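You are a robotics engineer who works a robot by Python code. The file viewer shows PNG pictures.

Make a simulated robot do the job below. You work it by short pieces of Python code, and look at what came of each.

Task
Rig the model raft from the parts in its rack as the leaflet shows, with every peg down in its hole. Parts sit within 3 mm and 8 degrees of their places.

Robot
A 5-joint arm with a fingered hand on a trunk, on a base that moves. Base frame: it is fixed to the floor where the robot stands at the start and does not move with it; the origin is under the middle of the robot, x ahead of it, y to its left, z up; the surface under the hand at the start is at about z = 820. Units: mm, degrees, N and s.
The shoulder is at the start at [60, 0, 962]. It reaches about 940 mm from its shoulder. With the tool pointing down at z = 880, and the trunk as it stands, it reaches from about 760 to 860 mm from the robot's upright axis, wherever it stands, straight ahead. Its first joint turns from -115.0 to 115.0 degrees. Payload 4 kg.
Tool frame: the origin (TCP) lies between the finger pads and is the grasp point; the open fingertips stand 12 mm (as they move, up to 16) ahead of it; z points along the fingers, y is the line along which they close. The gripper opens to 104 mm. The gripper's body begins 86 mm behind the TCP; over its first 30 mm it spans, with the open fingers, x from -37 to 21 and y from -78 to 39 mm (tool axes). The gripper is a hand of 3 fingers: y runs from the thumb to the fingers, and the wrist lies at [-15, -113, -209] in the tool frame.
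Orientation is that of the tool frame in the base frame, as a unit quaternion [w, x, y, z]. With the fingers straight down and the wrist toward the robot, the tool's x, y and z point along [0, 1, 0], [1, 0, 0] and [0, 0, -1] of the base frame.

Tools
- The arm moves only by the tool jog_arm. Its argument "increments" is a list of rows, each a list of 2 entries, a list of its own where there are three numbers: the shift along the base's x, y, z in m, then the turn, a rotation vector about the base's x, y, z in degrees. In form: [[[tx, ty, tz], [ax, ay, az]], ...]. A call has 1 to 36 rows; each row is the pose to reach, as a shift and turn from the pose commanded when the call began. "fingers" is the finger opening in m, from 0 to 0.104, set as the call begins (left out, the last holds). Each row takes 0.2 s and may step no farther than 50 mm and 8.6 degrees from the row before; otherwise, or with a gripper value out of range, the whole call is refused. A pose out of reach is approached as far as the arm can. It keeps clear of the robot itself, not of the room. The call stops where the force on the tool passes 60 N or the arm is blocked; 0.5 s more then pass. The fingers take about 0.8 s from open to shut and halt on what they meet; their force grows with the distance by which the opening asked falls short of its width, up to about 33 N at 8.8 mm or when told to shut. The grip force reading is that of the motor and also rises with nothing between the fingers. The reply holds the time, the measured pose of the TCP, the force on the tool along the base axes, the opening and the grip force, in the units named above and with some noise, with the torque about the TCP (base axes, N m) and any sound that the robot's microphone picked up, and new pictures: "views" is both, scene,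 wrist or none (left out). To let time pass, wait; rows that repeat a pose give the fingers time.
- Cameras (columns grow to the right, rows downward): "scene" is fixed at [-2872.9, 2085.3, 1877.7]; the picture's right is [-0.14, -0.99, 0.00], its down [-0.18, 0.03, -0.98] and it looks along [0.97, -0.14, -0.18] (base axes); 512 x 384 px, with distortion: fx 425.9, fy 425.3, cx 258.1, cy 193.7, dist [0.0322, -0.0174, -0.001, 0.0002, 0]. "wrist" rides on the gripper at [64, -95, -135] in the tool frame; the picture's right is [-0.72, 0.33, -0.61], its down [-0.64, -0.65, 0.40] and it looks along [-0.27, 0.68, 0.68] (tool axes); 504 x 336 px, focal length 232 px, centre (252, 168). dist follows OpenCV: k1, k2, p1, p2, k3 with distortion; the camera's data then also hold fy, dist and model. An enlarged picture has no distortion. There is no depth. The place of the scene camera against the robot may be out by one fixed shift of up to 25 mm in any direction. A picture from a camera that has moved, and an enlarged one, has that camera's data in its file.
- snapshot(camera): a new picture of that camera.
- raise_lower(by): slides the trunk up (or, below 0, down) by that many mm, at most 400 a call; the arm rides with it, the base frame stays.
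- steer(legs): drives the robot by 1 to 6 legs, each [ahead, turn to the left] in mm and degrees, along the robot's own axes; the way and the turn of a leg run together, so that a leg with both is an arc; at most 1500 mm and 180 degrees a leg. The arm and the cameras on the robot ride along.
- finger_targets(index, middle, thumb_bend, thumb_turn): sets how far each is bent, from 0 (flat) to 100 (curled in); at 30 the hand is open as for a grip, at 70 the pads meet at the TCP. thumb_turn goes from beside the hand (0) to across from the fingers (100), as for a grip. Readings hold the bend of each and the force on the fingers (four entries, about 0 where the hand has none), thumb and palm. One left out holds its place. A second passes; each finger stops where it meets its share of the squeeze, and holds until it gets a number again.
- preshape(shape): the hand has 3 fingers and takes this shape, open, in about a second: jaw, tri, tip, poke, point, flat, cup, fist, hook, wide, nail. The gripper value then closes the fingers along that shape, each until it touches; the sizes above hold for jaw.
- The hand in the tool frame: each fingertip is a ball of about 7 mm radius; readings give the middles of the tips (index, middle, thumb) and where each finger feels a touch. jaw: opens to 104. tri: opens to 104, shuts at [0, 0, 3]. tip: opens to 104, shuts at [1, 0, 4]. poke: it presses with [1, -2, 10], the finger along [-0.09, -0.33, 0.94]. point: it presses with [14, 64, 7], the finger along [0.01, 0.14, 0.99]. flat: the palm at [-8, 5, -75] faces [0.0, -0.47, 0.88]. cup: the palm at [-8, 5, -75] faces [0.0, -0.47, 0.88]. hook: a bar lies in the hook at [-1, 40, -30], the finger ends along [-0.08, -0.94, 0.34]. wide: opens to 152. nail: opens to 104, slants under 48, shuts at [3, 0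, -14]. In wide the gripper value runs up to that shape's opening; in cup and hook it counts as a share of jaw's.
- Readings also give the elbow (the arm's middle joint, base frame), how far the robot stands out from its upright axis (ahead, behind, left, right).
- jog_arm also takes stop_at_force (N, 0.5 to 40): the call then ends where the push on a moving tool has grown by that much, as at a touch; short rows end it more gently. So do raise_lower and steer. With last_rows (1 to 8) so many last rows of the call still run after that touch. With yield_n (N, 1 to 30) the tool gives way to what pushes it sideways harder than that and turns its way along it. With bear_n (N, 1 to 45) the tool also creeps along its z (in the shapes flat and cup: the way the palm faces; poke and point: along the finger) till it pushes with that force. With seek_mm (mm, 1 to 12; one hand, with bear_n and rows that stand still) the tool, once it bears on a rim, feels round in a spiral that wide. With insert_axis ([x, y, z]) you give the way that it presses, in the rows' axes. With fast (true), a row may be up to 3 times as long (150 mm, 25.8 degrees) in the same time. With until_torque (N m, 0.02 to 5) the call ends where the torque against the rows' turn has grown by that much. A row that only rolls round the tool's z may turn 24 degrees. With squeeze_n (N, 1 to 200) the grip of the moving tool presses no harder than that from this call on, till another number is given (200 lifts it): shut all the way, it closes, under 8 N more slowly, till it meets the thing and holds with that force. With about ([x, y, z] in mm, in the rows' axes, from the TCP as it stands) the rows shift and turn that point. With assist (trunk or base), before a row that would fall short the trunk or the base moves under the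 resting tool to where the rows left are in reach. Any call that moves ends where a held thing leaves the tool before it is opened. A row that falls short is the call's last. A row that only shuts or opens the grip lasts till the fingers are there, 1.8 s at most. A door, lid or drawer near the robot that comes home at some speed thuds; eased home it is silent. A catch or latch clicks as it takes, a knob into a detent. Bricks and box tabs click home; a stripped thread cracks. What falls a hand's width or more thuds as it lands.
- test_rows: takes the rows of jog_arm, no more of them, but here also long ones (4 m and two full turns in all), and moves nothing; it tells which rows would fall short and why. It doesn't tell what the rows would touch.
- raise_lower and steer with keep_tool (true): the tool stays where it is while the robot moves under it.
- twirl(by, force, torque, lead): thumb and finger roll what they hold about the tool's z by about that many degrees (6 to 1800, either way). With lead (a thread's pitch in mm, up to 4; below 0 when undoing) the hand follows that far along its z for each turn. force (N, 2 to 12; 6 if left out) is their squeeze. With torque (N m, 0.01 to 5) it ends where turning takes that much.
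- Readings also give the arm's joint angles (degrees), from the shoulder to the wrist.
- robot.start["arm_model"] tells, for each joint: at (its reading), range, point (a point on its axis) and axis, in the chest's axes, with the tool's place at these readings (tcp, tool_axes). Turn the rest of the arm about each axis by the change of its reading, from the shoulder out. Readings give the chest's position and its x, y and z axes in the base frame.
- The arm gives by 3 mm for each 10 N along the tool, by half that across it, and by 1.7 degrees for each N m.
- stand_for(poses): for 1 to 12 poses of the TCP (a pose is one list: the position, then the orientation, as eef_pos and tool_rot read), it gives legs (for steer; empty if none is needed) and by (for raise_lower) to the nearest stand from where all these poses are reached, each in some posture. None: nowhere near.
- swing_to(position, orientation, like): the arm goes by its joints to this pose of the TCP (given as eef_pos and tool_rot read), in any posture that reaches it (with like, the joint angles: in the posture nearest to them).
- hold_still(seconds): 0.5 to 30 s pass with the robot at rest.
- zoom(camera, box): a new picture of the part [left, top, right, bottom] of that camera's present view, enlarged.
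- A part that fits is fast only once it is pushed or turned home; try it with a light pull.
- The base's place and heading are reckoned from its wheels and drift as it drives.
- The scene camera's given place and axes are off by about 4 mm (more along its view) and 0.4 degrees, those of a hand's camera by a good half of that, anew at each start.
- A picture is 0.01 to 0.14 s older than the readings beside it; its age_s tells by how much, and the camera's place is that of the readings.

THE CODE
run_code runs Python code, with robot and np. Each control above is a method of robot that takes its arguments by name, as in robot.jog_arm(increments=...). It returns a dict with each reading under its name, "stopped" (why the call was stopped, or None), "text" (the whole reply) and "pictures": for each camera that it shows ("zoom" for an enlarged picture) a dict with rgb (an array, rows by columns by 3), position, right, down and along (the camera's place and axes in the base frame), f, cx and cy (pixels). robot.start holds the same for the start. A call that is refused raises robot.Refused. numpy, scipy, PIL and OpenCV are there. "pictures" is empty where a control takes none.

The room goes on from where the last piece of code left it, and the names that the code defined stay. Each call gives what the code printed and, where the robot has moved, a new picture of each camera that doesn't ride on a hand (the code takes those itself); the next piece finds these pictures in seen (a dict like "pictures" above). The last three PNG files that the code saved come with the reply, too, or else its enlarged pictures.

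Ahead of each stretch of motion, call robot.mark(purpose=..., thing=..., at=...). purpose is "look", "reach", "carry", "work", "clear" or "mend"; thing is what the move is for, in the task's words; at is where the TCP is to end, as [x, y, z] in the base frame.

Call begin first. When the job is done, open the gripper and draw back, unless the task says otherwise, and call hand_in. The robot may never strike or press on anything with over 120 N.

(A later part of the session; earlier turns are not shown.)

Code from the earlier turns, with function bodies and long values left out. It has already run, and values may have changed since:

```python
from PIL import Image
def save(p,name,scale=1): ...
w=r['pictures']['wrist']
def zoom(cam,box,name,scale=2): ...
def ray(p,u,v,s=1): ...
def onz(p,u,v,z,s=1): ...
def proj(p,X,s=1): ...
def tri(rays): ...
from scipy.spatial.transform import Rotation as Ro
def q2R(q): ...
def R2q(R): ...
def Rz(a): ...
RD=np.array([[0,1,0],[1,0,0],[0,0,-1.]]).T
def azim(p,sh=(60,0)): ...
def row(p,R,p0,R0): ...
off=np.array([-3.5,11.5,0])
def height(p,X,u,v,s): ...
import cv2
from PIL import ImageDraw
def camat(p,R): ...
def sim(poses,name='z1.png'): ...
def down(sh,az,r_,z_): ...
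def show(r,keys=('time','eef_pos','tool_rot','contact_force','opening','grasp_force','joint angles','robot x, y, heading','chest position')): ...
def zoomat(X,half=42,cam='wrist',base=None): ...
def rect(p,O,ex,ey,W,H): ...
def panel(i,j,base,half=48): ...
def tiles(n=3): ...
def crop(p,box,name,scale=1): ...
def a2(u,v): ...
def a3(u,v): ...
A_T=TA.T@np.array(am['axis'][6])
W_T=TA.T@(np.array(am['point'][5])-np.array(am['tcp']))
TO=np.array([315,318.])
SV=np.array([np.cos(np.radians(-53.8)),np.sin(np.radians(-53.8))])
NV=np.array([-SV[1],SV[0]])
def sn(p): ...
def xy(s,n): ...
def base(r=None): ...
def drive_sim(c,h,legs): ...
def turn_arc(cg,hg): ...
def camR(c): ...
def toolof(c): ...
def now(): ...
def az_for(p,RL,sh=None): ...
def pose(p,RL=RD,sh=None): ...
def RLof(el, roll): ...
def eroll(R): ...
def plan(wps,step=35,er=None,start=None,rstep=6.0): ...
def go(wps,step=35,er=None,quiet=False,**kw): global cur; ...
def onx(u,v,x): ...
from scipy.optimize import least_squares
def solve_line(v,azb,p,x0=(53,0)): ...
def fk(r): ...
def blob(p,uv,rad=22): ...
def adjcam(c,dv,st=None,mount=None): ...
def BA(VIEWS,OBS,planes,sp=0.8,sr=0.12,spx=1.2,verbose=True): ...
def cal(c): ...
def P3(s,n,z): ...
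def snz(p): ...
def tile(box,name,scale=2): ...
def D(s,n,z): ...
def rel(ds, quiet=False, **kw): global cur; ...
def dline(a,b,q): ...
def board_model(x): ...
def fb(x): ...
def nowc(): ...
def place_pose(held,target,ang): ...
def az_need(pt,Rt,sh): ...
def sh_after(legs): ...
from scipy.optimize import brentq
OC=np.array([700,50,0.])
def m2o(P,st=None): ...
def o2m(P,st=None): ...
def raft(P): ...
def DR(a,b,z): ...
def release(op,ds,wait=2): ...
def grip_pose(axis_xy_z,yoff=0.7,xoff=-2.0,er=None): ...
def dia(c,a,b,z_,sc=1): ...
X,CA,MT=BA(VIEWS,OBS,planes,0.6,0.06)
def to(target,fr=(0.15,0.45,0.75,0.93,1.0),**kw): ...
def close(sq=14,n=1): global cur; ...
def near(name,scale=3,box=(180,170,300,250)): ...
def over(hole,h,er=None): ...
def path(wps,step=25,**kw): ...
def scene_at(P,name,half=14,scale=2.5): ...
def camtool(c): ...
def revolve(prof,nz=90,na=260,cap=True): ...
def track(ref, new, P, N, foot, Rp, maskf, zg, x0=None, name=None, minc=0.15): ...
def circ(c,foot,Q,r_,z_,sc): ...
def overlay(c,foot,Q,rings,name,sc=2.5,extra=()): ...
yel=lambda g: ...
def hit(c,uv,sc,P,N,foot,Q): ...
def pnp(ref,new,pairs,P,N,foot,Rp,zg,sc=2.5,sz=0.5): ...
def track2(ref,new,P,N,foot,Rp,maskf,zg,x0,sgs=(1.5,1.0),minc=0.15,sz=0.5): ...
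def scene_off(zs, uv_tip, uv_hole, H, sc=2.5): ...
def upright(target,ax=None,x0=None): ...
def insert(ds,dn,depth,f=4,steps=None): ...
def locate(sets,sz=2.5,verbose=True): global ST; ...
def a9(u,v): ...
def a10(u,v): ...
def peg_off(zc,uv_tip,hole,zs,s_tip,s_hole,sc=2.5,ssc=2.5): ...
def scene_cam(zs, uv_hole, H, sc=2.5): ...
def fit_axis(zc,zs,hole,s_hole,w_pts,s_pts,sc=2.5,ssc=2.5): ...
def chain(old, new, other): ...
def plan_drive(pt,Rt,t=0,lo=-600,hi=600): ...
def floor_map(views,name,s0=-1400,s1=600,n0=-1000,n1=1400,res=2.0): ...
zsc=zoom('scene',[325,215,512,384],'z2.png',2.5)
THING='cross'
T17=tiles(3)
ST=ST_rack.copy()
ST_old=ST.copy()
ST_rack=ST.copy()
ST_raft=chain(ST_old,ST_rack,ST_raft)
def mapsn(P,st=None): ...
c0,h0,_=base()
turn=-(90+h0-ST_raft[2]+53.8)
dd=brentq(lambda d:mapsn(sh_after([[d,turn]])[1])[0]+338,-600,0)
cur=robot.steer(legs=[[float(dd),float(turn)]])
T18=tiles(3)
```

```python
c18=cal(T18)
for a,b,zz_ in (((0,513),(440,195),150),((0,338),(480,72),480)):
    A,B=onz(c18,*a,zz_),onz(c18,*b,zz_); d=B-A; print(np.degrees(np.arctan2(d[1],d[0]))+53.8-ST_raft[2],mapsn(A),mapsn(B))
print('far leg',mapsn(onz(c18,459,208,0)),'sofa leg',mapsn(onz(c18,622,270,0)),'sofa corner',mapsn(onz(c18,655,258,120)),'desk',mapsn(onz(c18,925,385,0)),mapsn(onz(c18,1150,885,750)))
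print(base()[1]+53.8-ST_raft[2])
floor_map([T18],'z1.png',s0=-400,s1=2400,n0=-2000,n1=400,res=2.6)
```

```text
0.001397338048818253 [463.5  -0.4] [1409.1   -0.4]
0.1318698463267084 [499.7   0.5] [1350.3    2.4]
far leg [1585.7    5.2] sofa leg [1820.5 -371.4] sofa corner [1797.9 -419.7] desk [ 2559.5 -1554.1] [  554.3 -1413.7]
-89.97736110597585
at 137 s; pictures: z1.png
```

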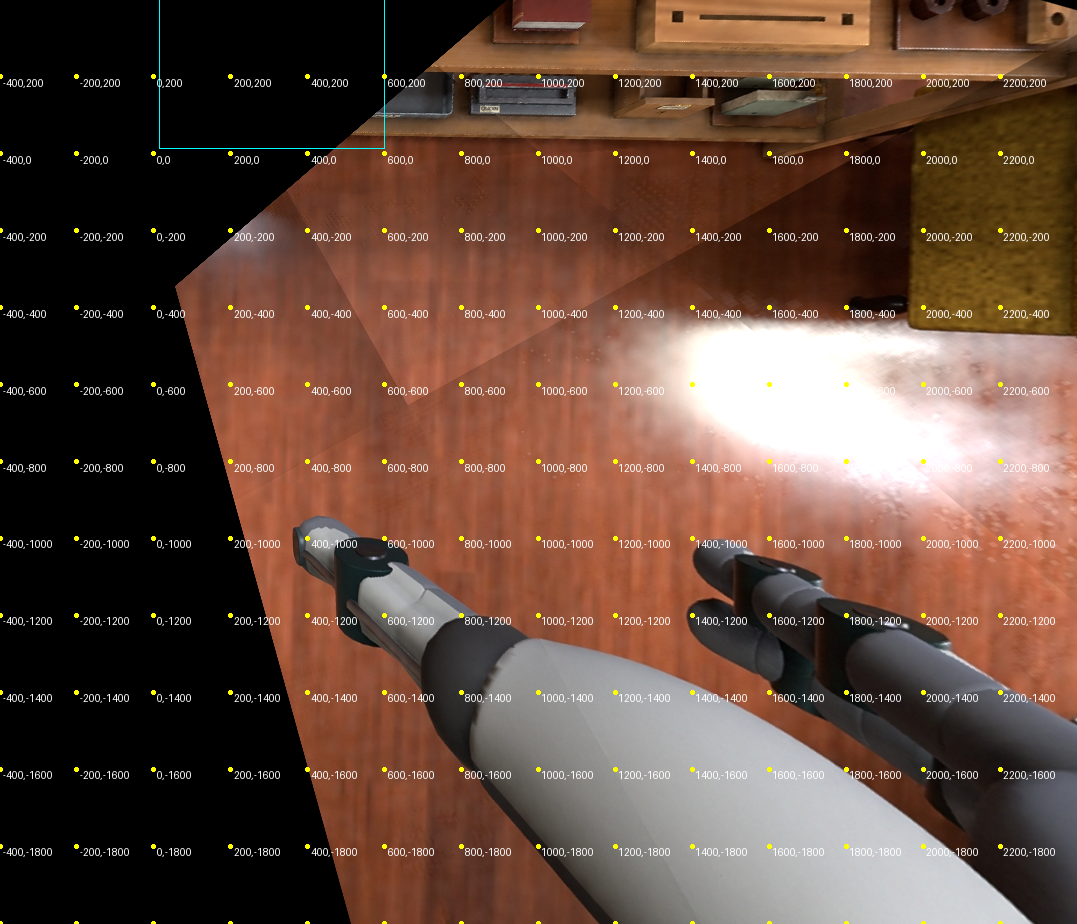

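```python
print(ST, ST_rack, ST_raft, off, OC, A_T, W_T)
print({k:np.round(snz(v),1).tolist() for k,v in X.items()})
```

```text
[ -2.2 -14.9  -0.8  -2.2] [ -2.2 -14.9  -0.8  -2.2] [ 0.2 -5.4 -0.7 -2.2] [-3.5 11.5  0. ] [700.  50.   0.] [0.  0.6 0.8] [ -15.2 -113.5 -209.2]
{'anchorTop': [293.1, 261.1, 930.6], 'barrelTop': [486.9, 261.0, 921.7], 'basketTop': [352.5, 260.9, 925.8], 'bd1': [399.9, 265.7, 908.4], 'bd2': [445.8, 265.7, 908.4], 'bd3': [446.4, 256.3, 908.4], 'bd4': [400.0, 255.8, 908.4], 'bench1': [227.3, 342.3, 926.6], 'bench2': [249.8, 342.1, 926.7], 'bench3': [250.0, 260.0, 926.6], 'bench4': [227.2, 259.4, 926.6], 'blueC1': [614.5, 232.3, 907.5], 'blueC2': [588.6, 231.6, 907.4], 'blueC3': [615.1, 367.5, 907.4], 'blueC4': [590.1, 366.5, 907.4], 'blueF': [602.6, 351.7, 907.4], 'blueM': [602.5, 300.0, 907.4], 'blueN': [602.2, 248.2, 907.4], 'bollardTop': [541.4, 260.3, 921.3], 'boom': [656.3, 500.4, 1011.7], 'boxB': [457.9, 451.2, 826.4], 'crossB': [298.7, 331.2, 887.2], 'crossF': [293.4, 363.0, 965.1], 'crossN': [293.0, 307.9, 964.7], 'crossTop': [293.1, 335.7, 966.4], 'hAnchor': [631.3, 83.0, 909.9], 'hBarrel': [473.7, 66.4, 910.0], 'hBasket': [410.3, 173.9, 909.9], 'hBenchA': [361.0, 151.0, 909.9], 'hBenchB': [357.6, 99.4, 909.9], 'hBollard': [672.4, 106.5, 909.9], 'hCross': [448.9, 119.7, 909.9], 'hMast': [577.9, 112.0, 909.9], 'hOar': [309.5, 128.3, 909.9], 'hPostA': [581.3, 163.9, 909.9], 'hPostB': [575.1, 60.3, 909.9], 'hSlot': [517.8, 115.6, 910.0], 'oarHandle': [422.5, 284.5, 948.2], 'oarNeck': [422.2, 371.6, 897.4], 'oarTip': [422.8, 426.3, 874.5], 'postATop': [507.0, 335.4, 951.5], 'postBTop': [551.7, 335.5, 951.1], 'rackFL': [214.0, 370.6, 887.2], 'rackFR': [680.8, 369.3, 887.2], 'rackNL': [213.8, 231.5, 887.2], 'rackNR': [680.1, 230.6, 887.2], 'slot1':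 [498.6, 119.4, 910.0], 'slot2': [538.9, 117.1, 909.9], 'slot3': [538.9, 112.0, 909.9], 'slot4': [498.1, 114.3, 909.9], 'rs1': [401.5, 263.7, 887.2], 'rs2': [443.6, 264.0, 887.2], 'rs3': [443.7, 257.2, 887.2], 'rs4': [401.6, 257.3, 887.2], 'rBasket': [352.6, 260.7, 887.2], 'rBarrel': [487.1, 260.2, 887.2], 'rBollard': [542.2, 260.4, 887.2], 'rAnchor': [293.3, 260.5, 887.2], 'rBenchA': [238.4, 326.9, 887.2], 'rBenchB': [238.4, 274.9, 887.2]}
at 137 s; pictures: none, as the robot has not moved
```

```python
sp=robot.snapshot(camera='scene')['pictures']['scene']; save(sp,'sc.png',2)
t=tiles(3); save(t,'w.png',1)
import os; print([f for f in os.listdir('.') if f.endswith('.png')][:200], os.getcwd())
```

```text
['sc.png', 'w.png', 'z3.png', 'z1.png', 'z2.png', 'w1.png'] /workdir/runs/start0
at 137 s; pictures: sc.png, w.png
```

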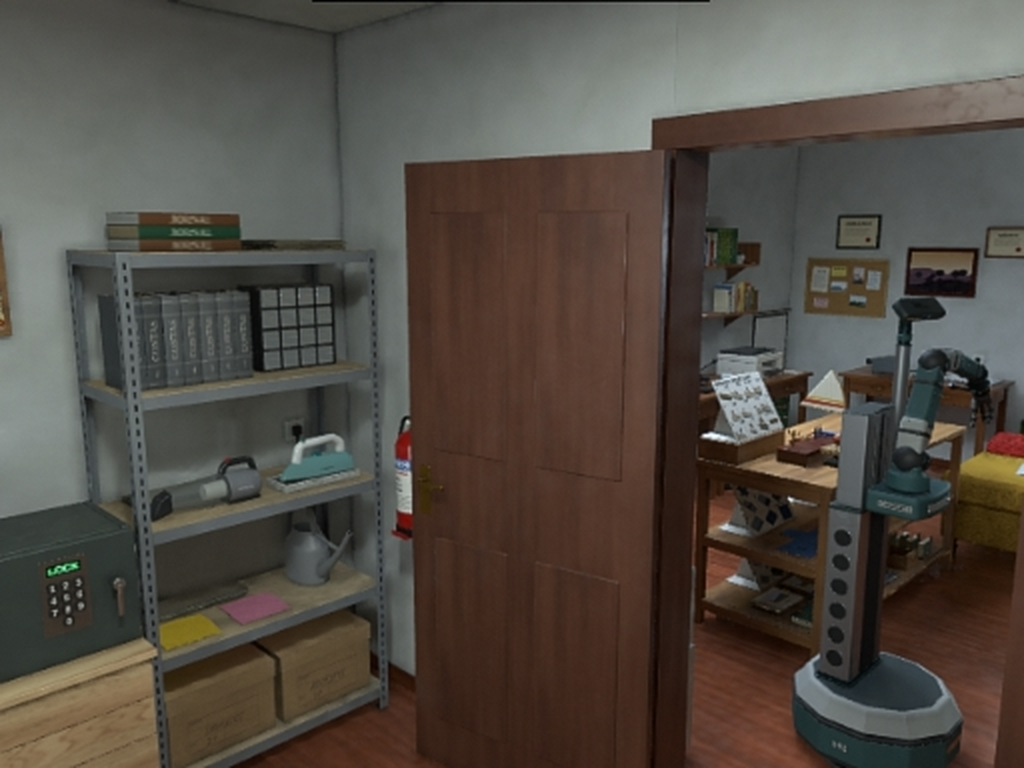

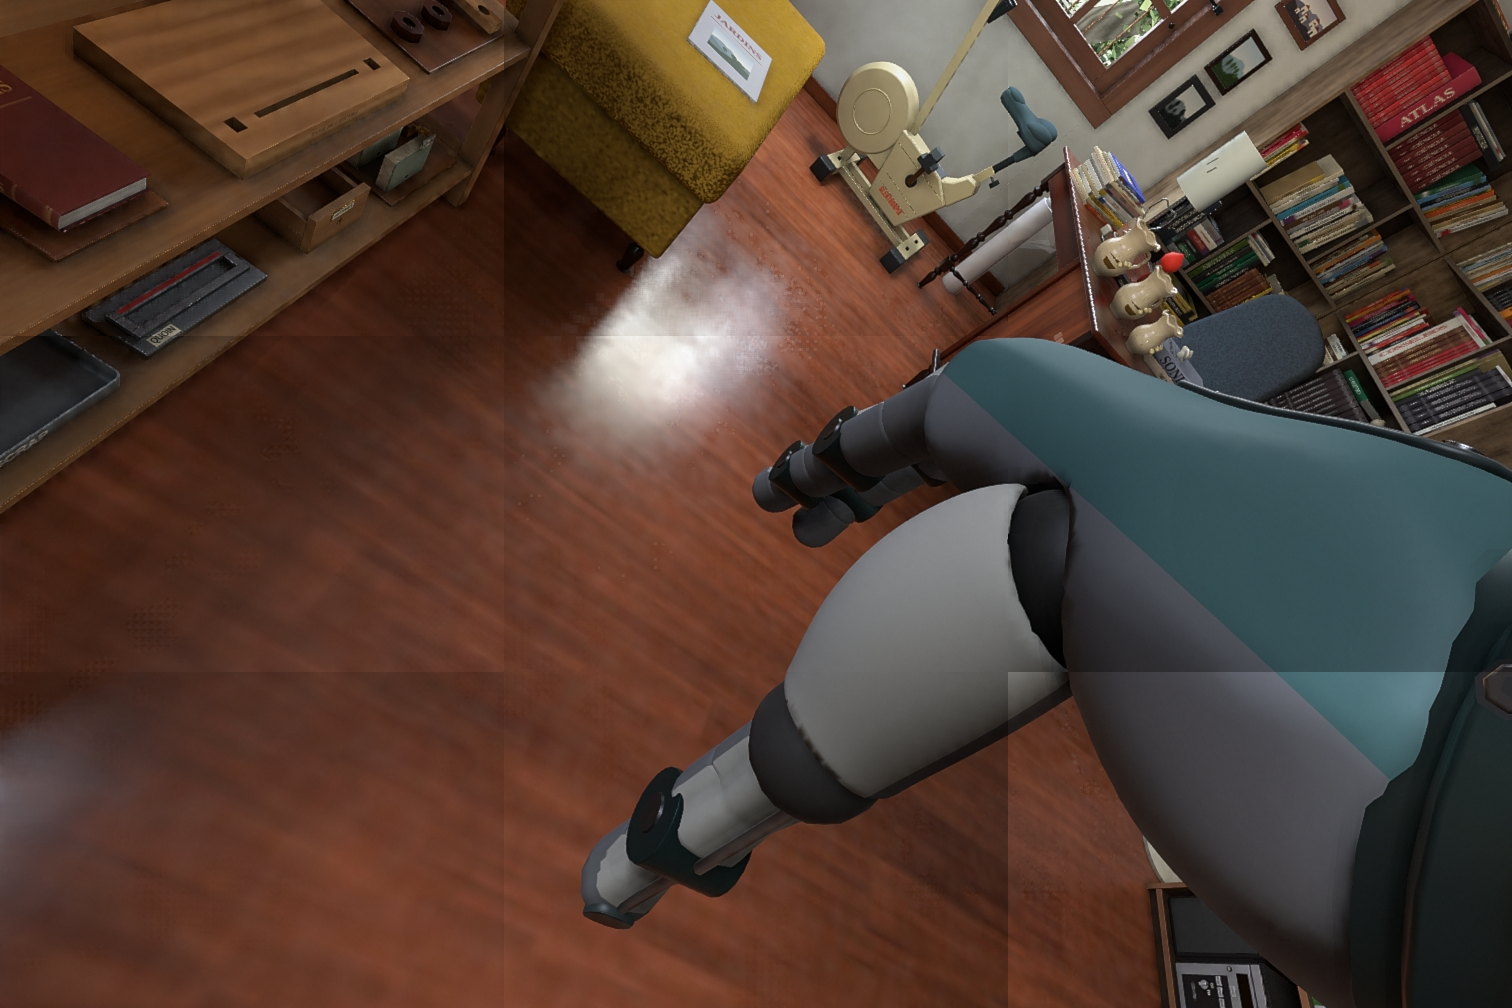

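```python
THING='cross'
Pc=m2o(np.r_[X['crossTop'][:2],920.],ST_rack)
pt=grip_pose(Pc); Rt=Rz(-53.8+ST_rack[2])@RD
dd,pre=plan_drive(pt,Rt,0,-1000,0)
robot.mark(purpose='reach',thing='cross',at=[float(x) for x in Pc])
cur=robot.steer(legs=[[-300,0]]); show(cur)
t=tiles(3); save(t,'w.png',1)
names=['hOar','hCross','hMast','hPostA','hPostB']
print({k:np.round(proj(cal(t),m2o(X[k],ST_raft))).tolist() for k in names})
print({k:np.round(proj(cal(t),m2o(X[k],ST_rack))).tolist() for k in ['rs1','rBasket','rBarrel','rBollard','rAnchor','rBenchA','rBenchB','crossTop','postATop','postBTop','blueM']})
```

```text
drive -743.3489891072905 shoulder [-333.8  321.3] centre [-333.1  381.3] heading -144.5156044836134 pre [ 295.1 -415.3  921.5]
stopped: None | time=139.3 eef_pos=[322.9, 32.8, 1135.1] tool_rot=[0.006, 0.965, 0.263, 0.002] contact_force=[0.1, 0.1, -1.3] opening=97.0 grasp_force=0.1 joint angles=[-84.9, 12.2, 0.0, 95.3, 0.0, 34.7, 0.0] robot x, y, heading=[63.8, 552.5, -144.6] chest position=[67.6, 555.9, 1090.3]
{'hOar': [-96.0, 268.0], 'hCross': [198.0, 158.0], 'hMast': [363.0, 95.0], 'hPostA': [292.0, 31.0], 'hPostB': [429.0, 155.0]}
{'rs1': [-175.0, 4.0], 'rBasket': [-303.0, 36.0], 'rBarrel': [14.0, -25.0], 'rBollard': [103.0, -43.0], 'rAnchor': [-514.0, 78.0], 'rBenchA': [-1135.0, -55.0], 'rBenchB': [-851.0, 93.0], 'crossTop': [-1116.0, -427.0], 'postATop': [-134.0, -295.0], 'postBTop': [-36.0, -288.0], 'blueM': [122.0, -145.0]}
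at 139 s; pictures: scene, w.png
```

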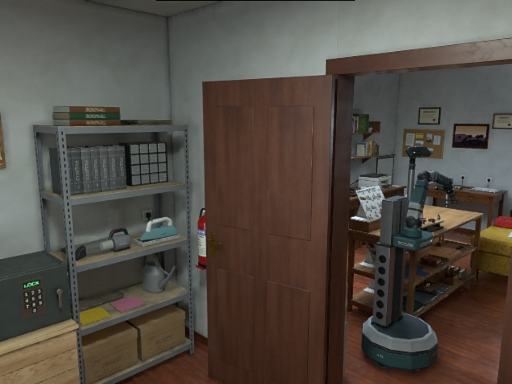

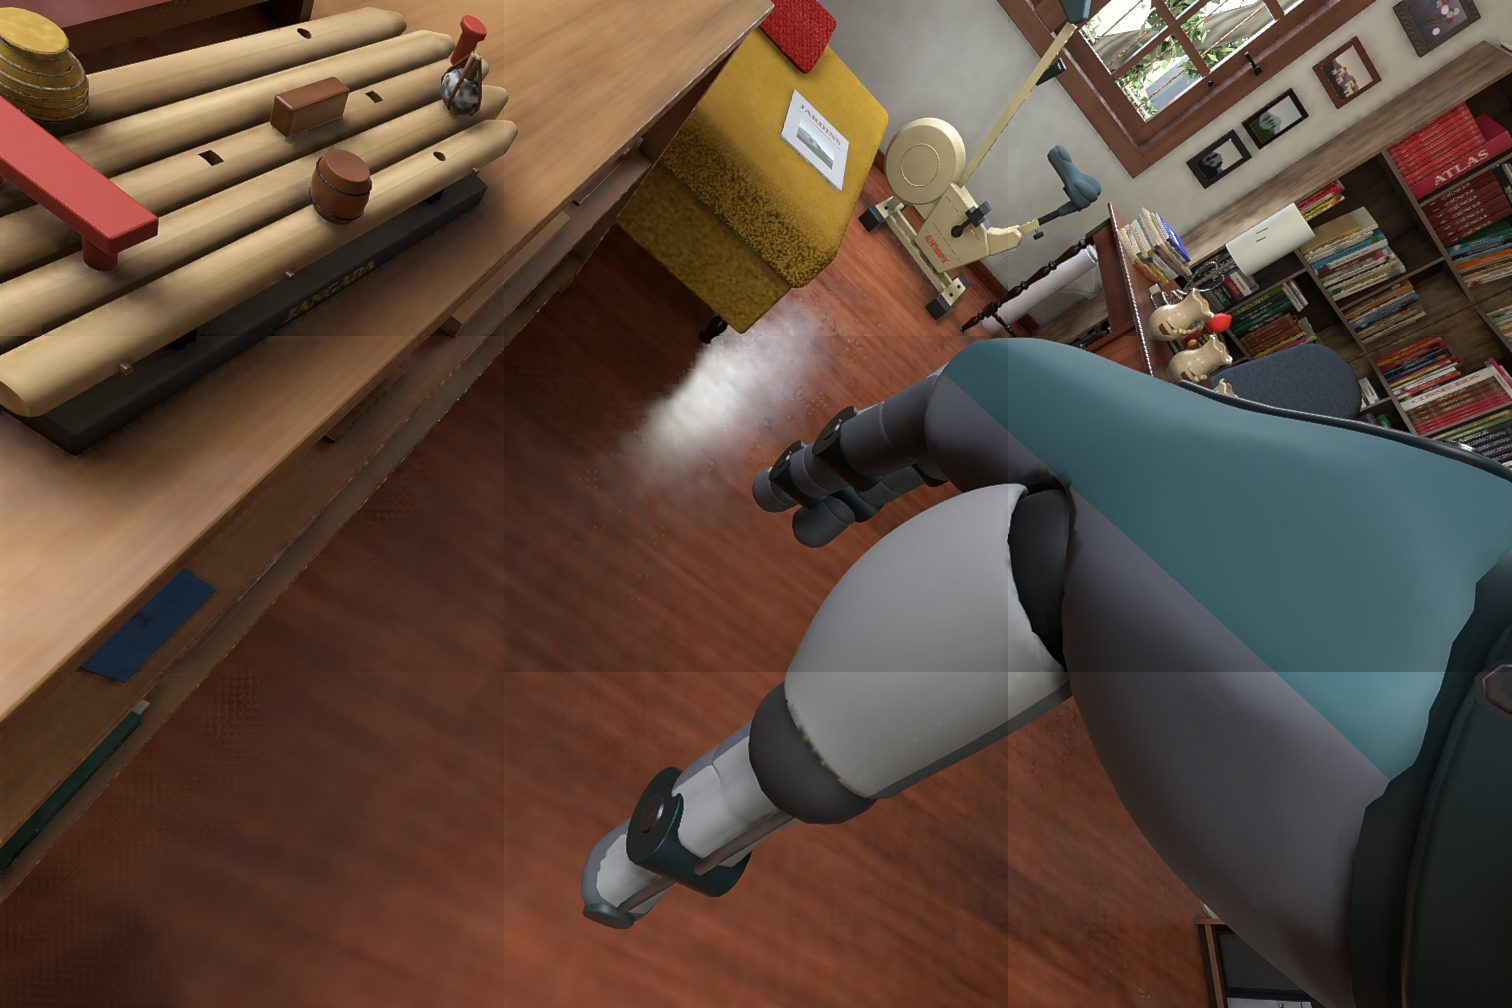

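```python
crop(t,(150,0,510,240),'z1.png',4)
ST=ST_raft.copy()
old=ST_raft.copy()
locate([(t,{'hCross':(210.3,158),'hMast':(374.3,96.5),'hPostA':(304,33),'hPostB':(439.5,156.5)},1)])
c,h,sh=base(); print('centre in map',mapsn(c,ST),'heading in map',h-ST[2]+53.8)
```

```text
stand [-2.06, -9.98, -1.25, 1.28] {'hCross': [0.3, -0.5], 'hMast': [-0.7, 0.6], 'hPostA': [-0.1, -0.0], 'hPostB': [0.3, 0.1]}
centre in map [-340.3  -68.8] heading in map -89.43249721827978
at 139 s; pictures: z1.png
```

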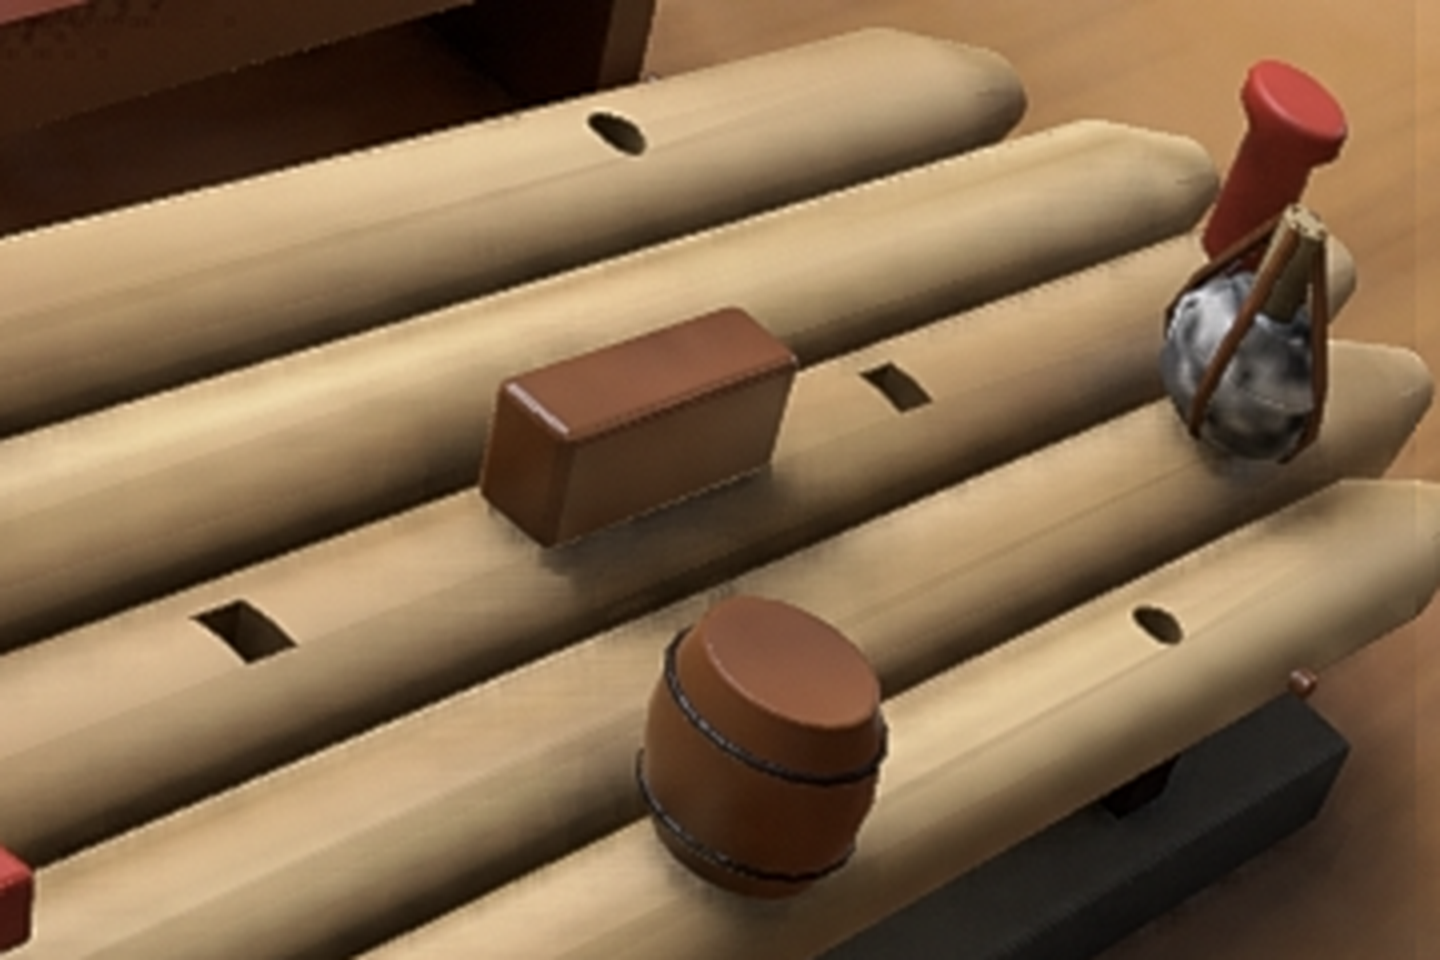

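```python
ST_raft=ST.copy(); ST_rack=chain(old,ST_raft,ST_rack); print(ST_rack)
Pc=m2o(np.r_[X['crossTop'][:2],920.],ST_rack)
pt=grip_pose(Pc); Rt=Rz(-53.8+ST_rack[2])@RD
dd,pre=plan_drive(pt,Rt,0,-1000,0)
robot.mark(purpose='reach',thing='cross',at=[float(x) for x in Pc])
cur=robot.steer(legs=[[dd,0]]); show(cur)
t=tiles(3); save(t,'w.png',1)
print({k:np.round(proj(cal(t),m2o(X[k],ST_raft))).tolist() for k in names})
print({k:np.round(proj(cal(t),m2o(X[k],ST_rack))).tolist() for k in ['rs1','rs2','rs3','rs4','rBasket','rBarrel','rBollard','rAnchor','rBenchA','rBenchB','crossTop','crossF','crossN','postATop','postBTop','blueM']})
```

```text
[ -4.6 -19.4  -1.3   1.3]
drive -443.4882564502007 shoulder [-333.5  324.3] centre [-332.8  384.3] heading -144.4836371056033 pre [ 303.3 -118.3  925. ]
stopped: None | time=142.1 eef_pos=[682.1, 289.6, 1136.5] tool_rot=[0.006, 0.966, 0.259, 0.002] contact_force=[0.5, 0.0, -0.4] opening=97.0 grasp_force=0.0 joint angles=[-84.9, 12.2, 0.0, 95.3, 0.0, 34.7, 0.0] robot x, y, heading=[432.0, 812.8, -144.6] chest position=[429.5, 812.5, 1090.4]
{'hOar': [738.0, 766.0], 'hCross': [797.0, 595.0], 'hMast': [835.0, 484.0], 'hPostA': [793.0, 446.0], 'hPostB': [875.0, 521.0]}
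{'rs1': [614.0, 543.0], 'rs2': [637.0, 499.0], 'rs3': [644.0, 505.0], 'rs4': [622.0, 548.0], 'rBasket': [587.0, 603.0], 'rBarrel': [662.0, 462.0], 'rBollard': [686.0, 417.0], 'rAnchor': [543.0, 687.0], 'rBenchA': [376.0, 717.0], 'rBenchB': [470.0, 767.0], 'crossTop': [477.0, 563.0], 'crossF': [422.0, 529.0], 'crossN': [527.0, 597.0], 'postATop': [635.0, 332.0], 'postBTop': [658.0, 300.0], 'blueM': [686.0, 330.0]}
at 142 s; pictures: scene, w.png
```

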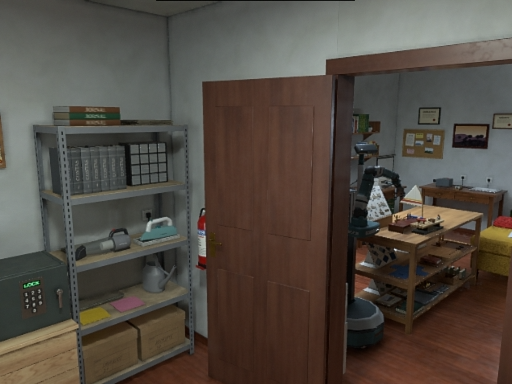

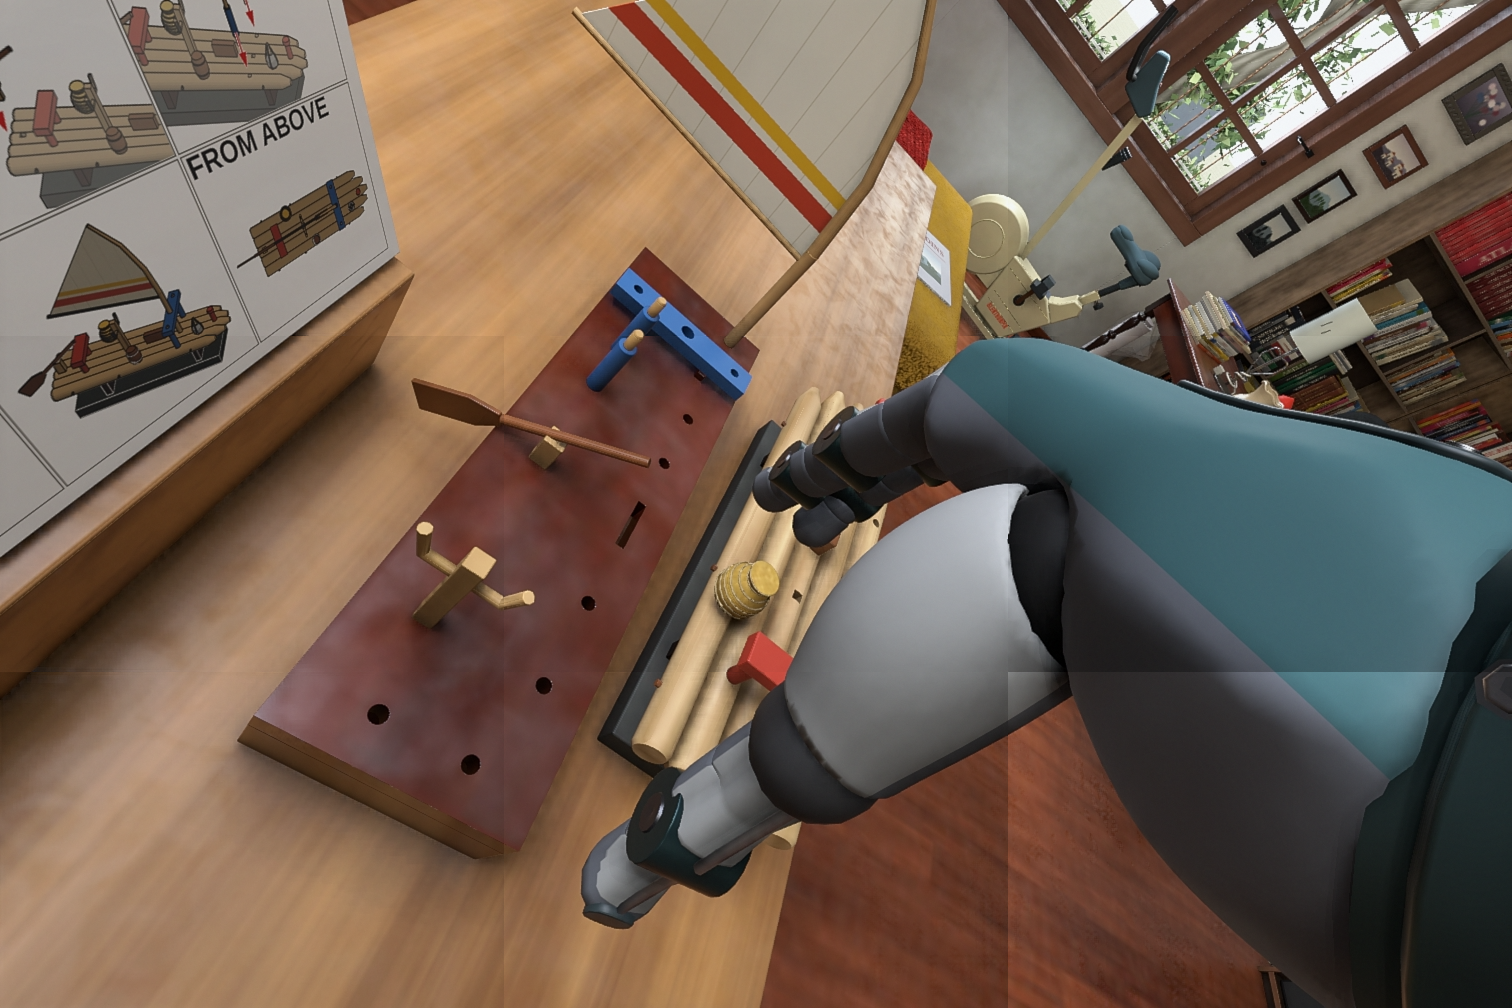

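```python
ST=ST_rack.copy(); old=ST_rack.copy()
locate([(t,{'rBasket':(588,603),'rBarrel':(664,463),'rBollard':(687.7,419),'rAnchor':(543.7,685.5),'rBenchA':(378.3,714),'rBenchB':(470.7,764.3),'blueM':(687.7,332)},1)])
print({k:np.round(proj(cal(t),m2o(X[k]))).tolist() for k in ['crossTop','crossF','crossN','crossB','postATop','postBTop','oarHandle']})
zc=zoom('wrist',[125,160,200,220],'z1.png',2.5)
zl=zoom('wrist',[0,40,135,145],'z2.png',2.5)
zo=zoom('wrist',[130,110,225,170],'z3.png',2.5)
print(zc['rgb'].shape,zl['rgb'].shape,zo['rgb'].shape)
```

```text
stand [-5.3, -21.0, -1.63, -0.17] {'rBasket': [0.1, 0.1], 'rBarrel': [-0.2, 0.4], 'rBollard': [-0.3, -0.4], 'rAnchor': [0.9, -0.2], 'rBenchA': [-0.7, -0.0], 'rBenchB': [0.1, -0.0], 'blueM': [0.2, 0.3]}
{'crossTop': [479.0, 561.0], 'crossF': [425.0, 527.0], 'crossN': [529.0, 596.0], 'crossB': [440.0, 611.0], 'postATop': [638.0, 334.0], 'postBTop': [661.0, 301.0], 'oarHandle': [649.0, 463.0]}
(336, 504, 3) (336, 504, 3) (336, 504, 3)
at 142 s; pictures: z1.png, z2.png, z3.png
```

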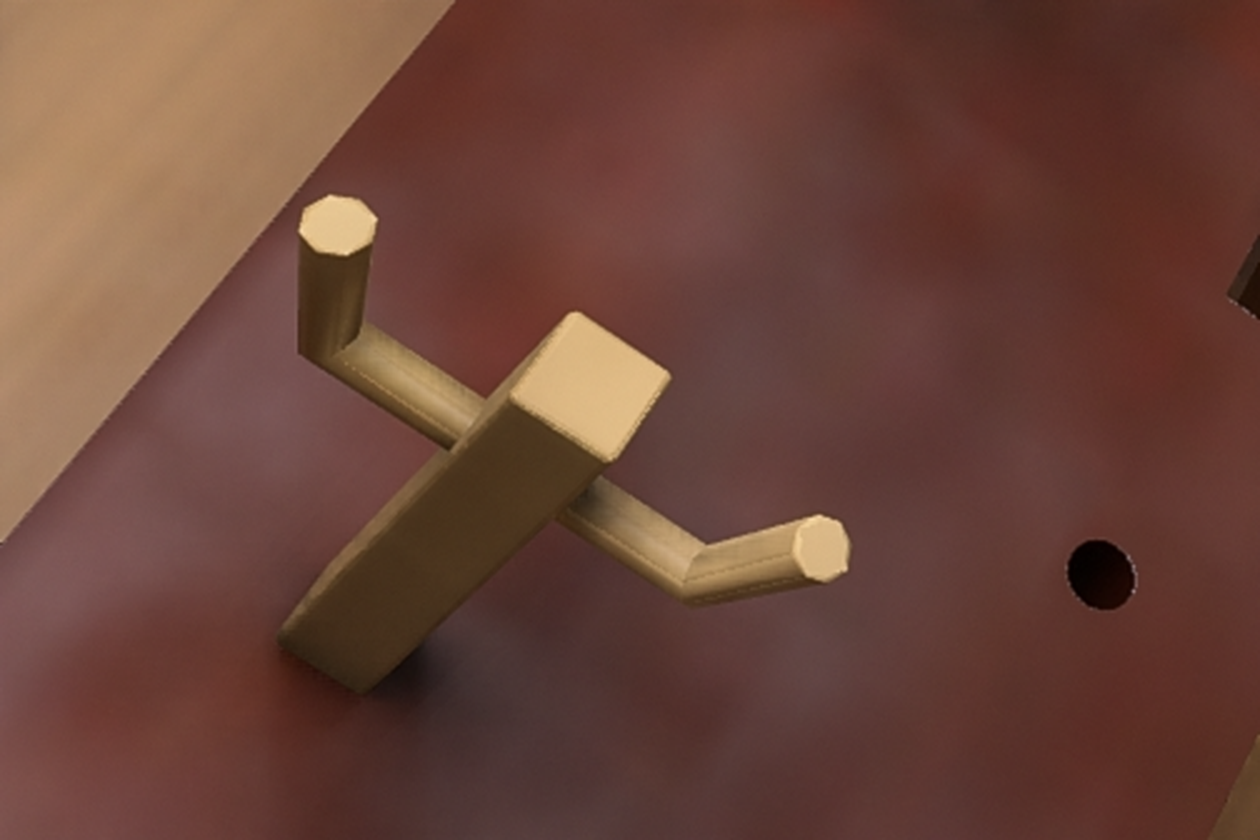

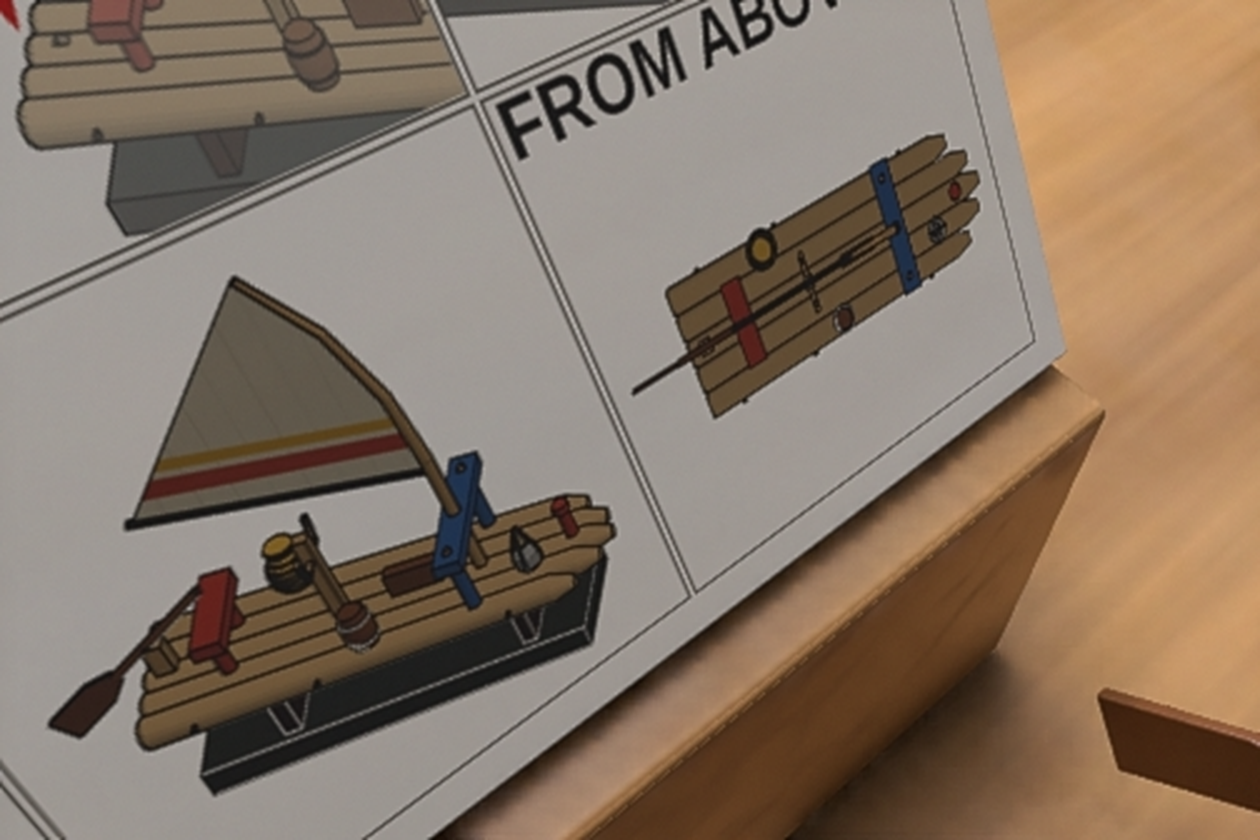

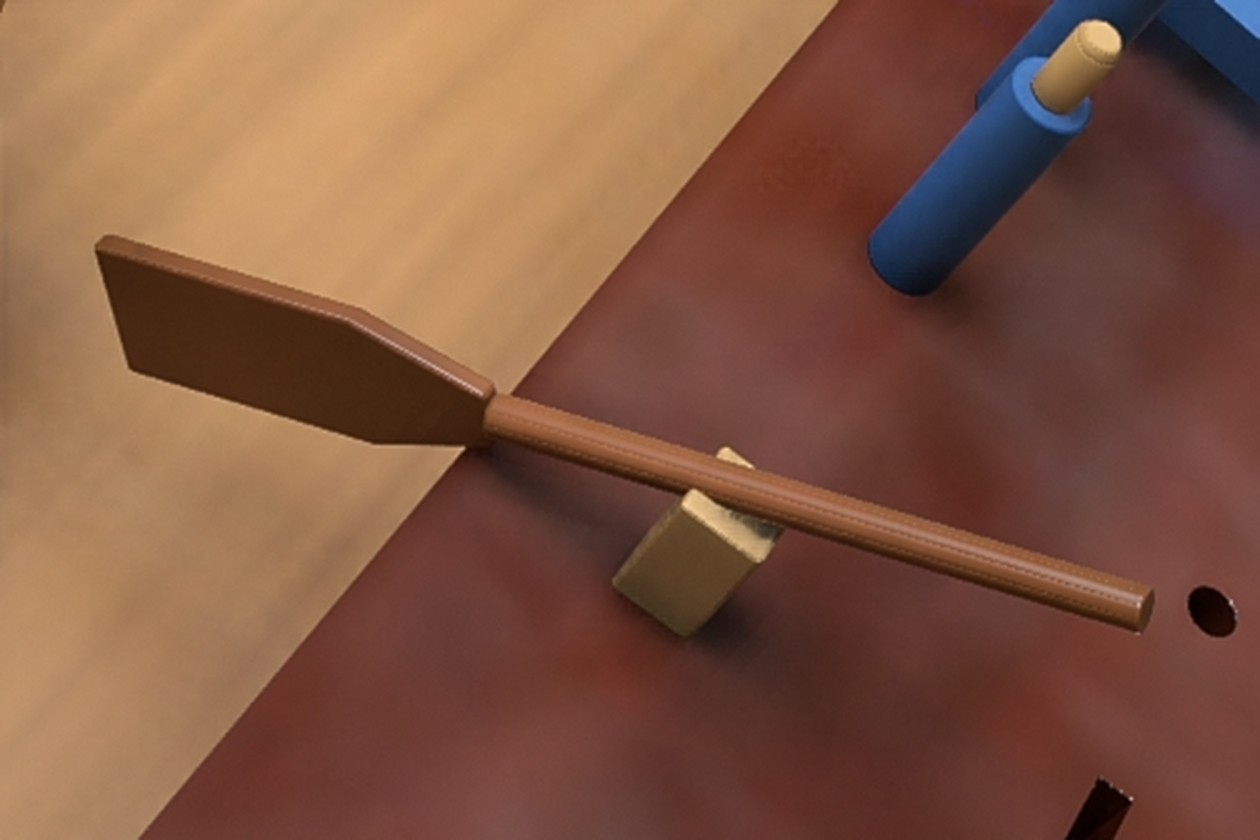

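```python
ST_rack=ST.copy(); ST_raft=chain(old,ST_rack,ST_raft)
c=cal(zc); zt=966.4+ST[3]; zr=887.2+ST[3]
top=np.array([onz(c,u,v,zt,2.5) for u,v in [(575,309),(674,376),(609,466),(508,397)]])
print([snz(p).round(1).tolist() for p in top],[round(float(np.linalg.norm(top[i]-top[i-1])),1) for i in range(4)])
bot=np.array([onz(c,u,v,zr,2.5) for u,v in [(275,638),(363,697)]]); print([snz(p).round(1).tolist() for p in bot],np.linalg.norm(bot[0]-bot[1]))
tips=np.array([onz(c,u,v,zt-1.5,2.5) for u,v in [(338,225),(821,549)]]); d=tips[0]-tips[1]; print('arms heading',np.degrees(np.arctan2(d[1],d[0]))-90, 'rack',-53.8+ST[2])
print('top centre',snz(top.mean(0)),'map',snz(m2o(X['crossTop'])))
Pc=np.r_[top.mean(0)[:2],920.]
pt=grip_pose(Pc,xoff=-2.4); print('az at pick',az_for(pt,RD),'r',np.linalg.norm(pt[:2]-base()[2]))
p,R=now(); print(snz(p),eroll(R))
```

```text
[[317.8, 328.2, 966.2], [317.3, 316.7, 966.2], [305.4, 317.3, 966.2], [306.1, 328.8, 966.2]] [11.8, 11.5, 12.0, 11.5]
[[307.1, 329.0, 887.0], [306.2, 317.5, 887.0]] 11.587972454654096
arms heading -56.459766082742185 rack -55.4304246507506
top centre [311.7 322.8 966.2] map [312.2 323.2 966.2]
az at pick -55.08604903719509 r 643.4356351279694
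[ 239.1  277.8 1136.5] (np.float64(-60.065535731185534), np.float64(52.185931232273), -0.06089209984286288)
at 142 s; pictures: none, as the robot has not moved
```

```python
ER=(51.5,0)
Pc=np.r_[top.mean(0)[:2],915.]
pt=grip_pose(Pc,yoff=0,xoff=-2.4,er=ER)
robot.mark(purpose='reach',thing='cross',at=[float(x) for x in pt])
go([pt+D(-8,-5,110),pt+D(0,0,70),pt+D(0,0,20)],step=35,er=ER,fingers=0.040)
zc=near('z1.png',2.5,box=(150,140,300,240)); print(cur['fingertips'],cur['bend'])
zs=scene_at(Pc,'z2.png',half=20)
```

```text
stopped: None | time=144.4 eef_pos=[763.3, 259.4, 937.6] contact_force=[0.3, 0.0, -1.1] opening=40.2 grasp_force=0.1 finger forces=[0.1, 0.0, 0.0, 0.0, 0.1, 0.0]
   tool [763.8 258.4 938.4] err [ 2.4 -0.2 -0.3] az/el/roll [-55.21, 51.83, 0.0] rows 10
[[6.3, 27.2, 4.2], [-11.0, 26.9, 3.4], [0.9, -28.0, 3.3]] [55.0, 55.0, 55.0, 100.0]
at 144 s; pictures: scene, z1.png, z2.png
```

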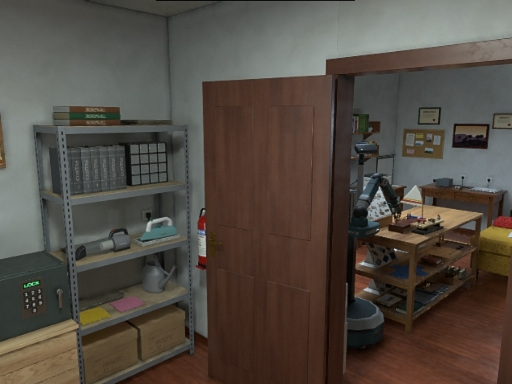

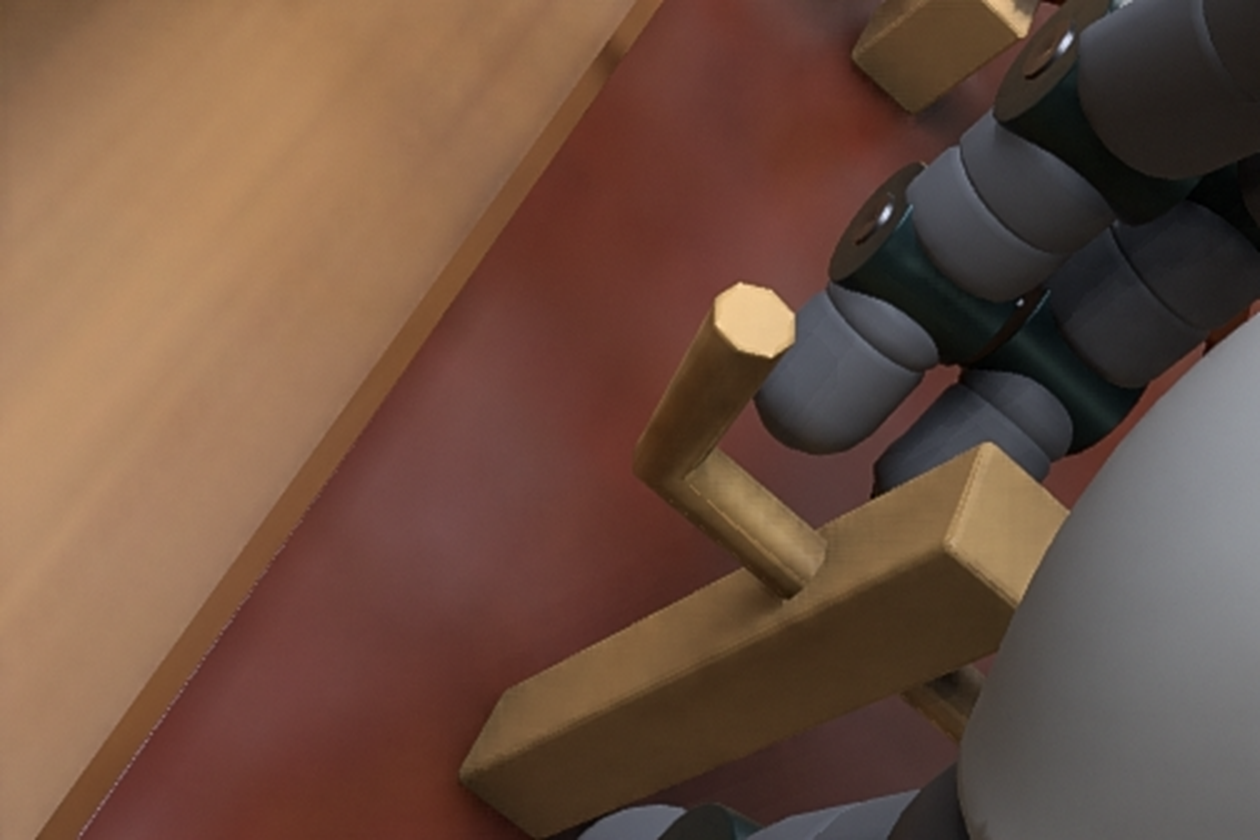

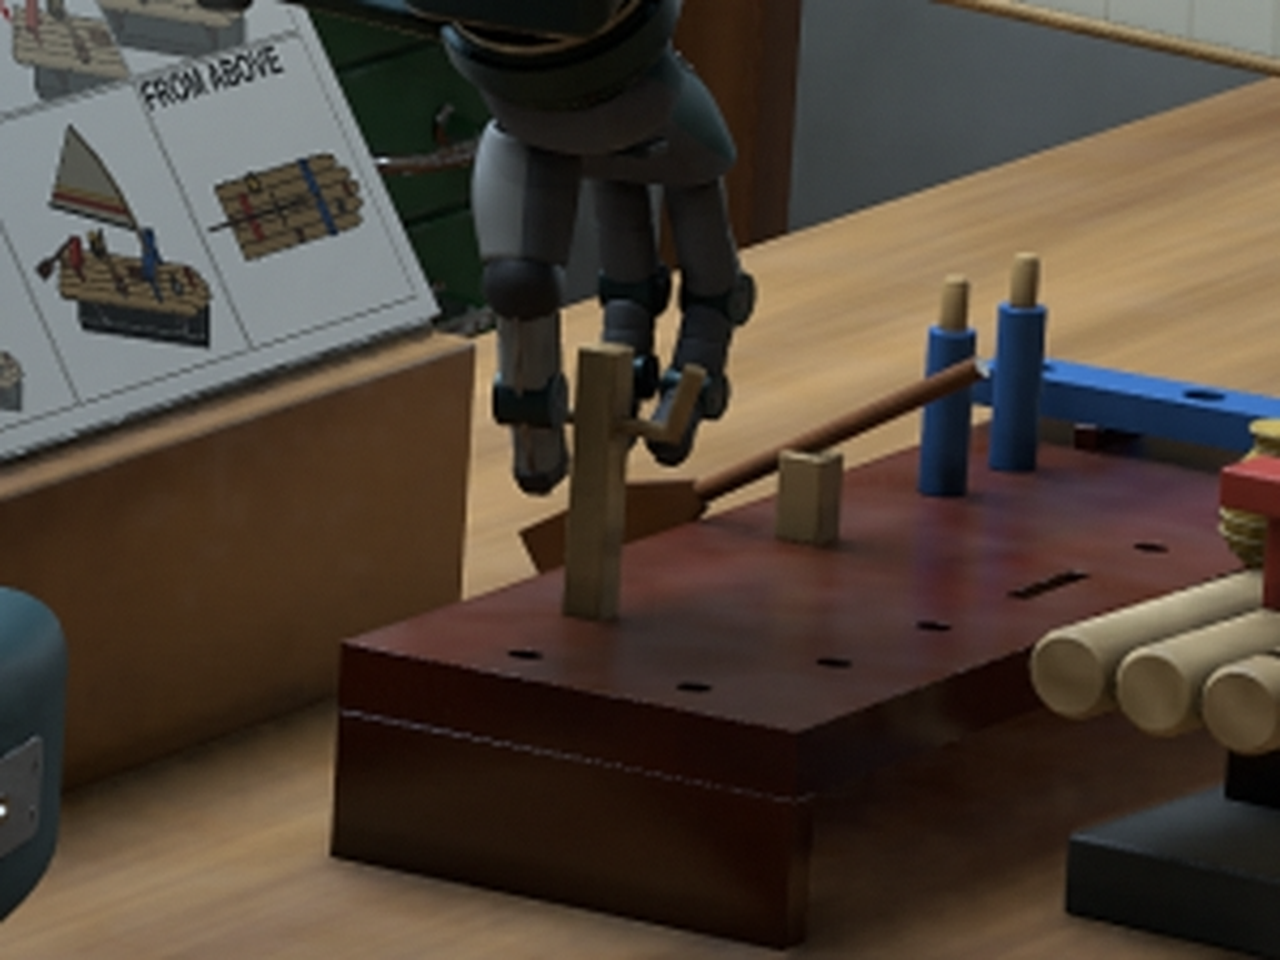

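```python
def fit_post(zc,obs,sc=2.5,w=11.7,x0=None,free_lean=False):
    # obs: list of ((sign_s,sign_n,height),(u,v)); returns foot centre, heading
    c=cal(zc)
    def Pn(x,k):
        Rl=Ro.from_rotvec(np.radians(x[4])*np.r_[NV,0]-np.radians(x[5])*np.r_[SV,0]).as_matrix()
        return x[:3]+Rl@Rz(x[3])@np.array([k[0]*w/2,k[1]*w/2,k[2]])
    def f(x): return np.r_[np.ravel([(proj(c,Pn(x,k),sc)-uv)/3 for k,uv in obs]),(x[3]-x0[3])/3,(x[2]-x0[2])/2,x[4]/(3 if free_lean else .2),x[5]/(3 if free_lean else .2)]
    s=least_squares(f,np.r_[x0,0,0]); print('foot',snz(s.x[:3]),'heading',round(s.x[3],1),'lean s,n',s.x[4:].round(1),'res',s.fun.round(1)); return s.x
x=fit_post(zc,[((1,1,79.2),(987,441)),((-1,1,79.2),(944,547)),((-1,1,0),(459,776)),((1,1,0),(505,689))],x0=np.r_[Pc[:2],887,-56.5])
p,R=toolof(zc); print('axis in tool',R.T@(np.r_[x[:2],p[2]-3.7]-p))
pt=grip_pose(np.r_[x[:2],x[2]+28],yoff=0,xoff=-2.4,er=ER); print(snz(pt)-snz(p))
```

```text
foot [314.7 323.7 884.1] heading -55.7 lean s,n [-0.1 -0.1] res [-0.2 -0.3  0.4 -0.5 -0.7  0.7  0.6  0.2  0.3 -1.4 -0.7 -0.4]
axis in tool [-3.2  1.6  3.7]
[  1.5  -0.9 -22.5]
at 144 s; pictures: none, as the robot has not moved
```

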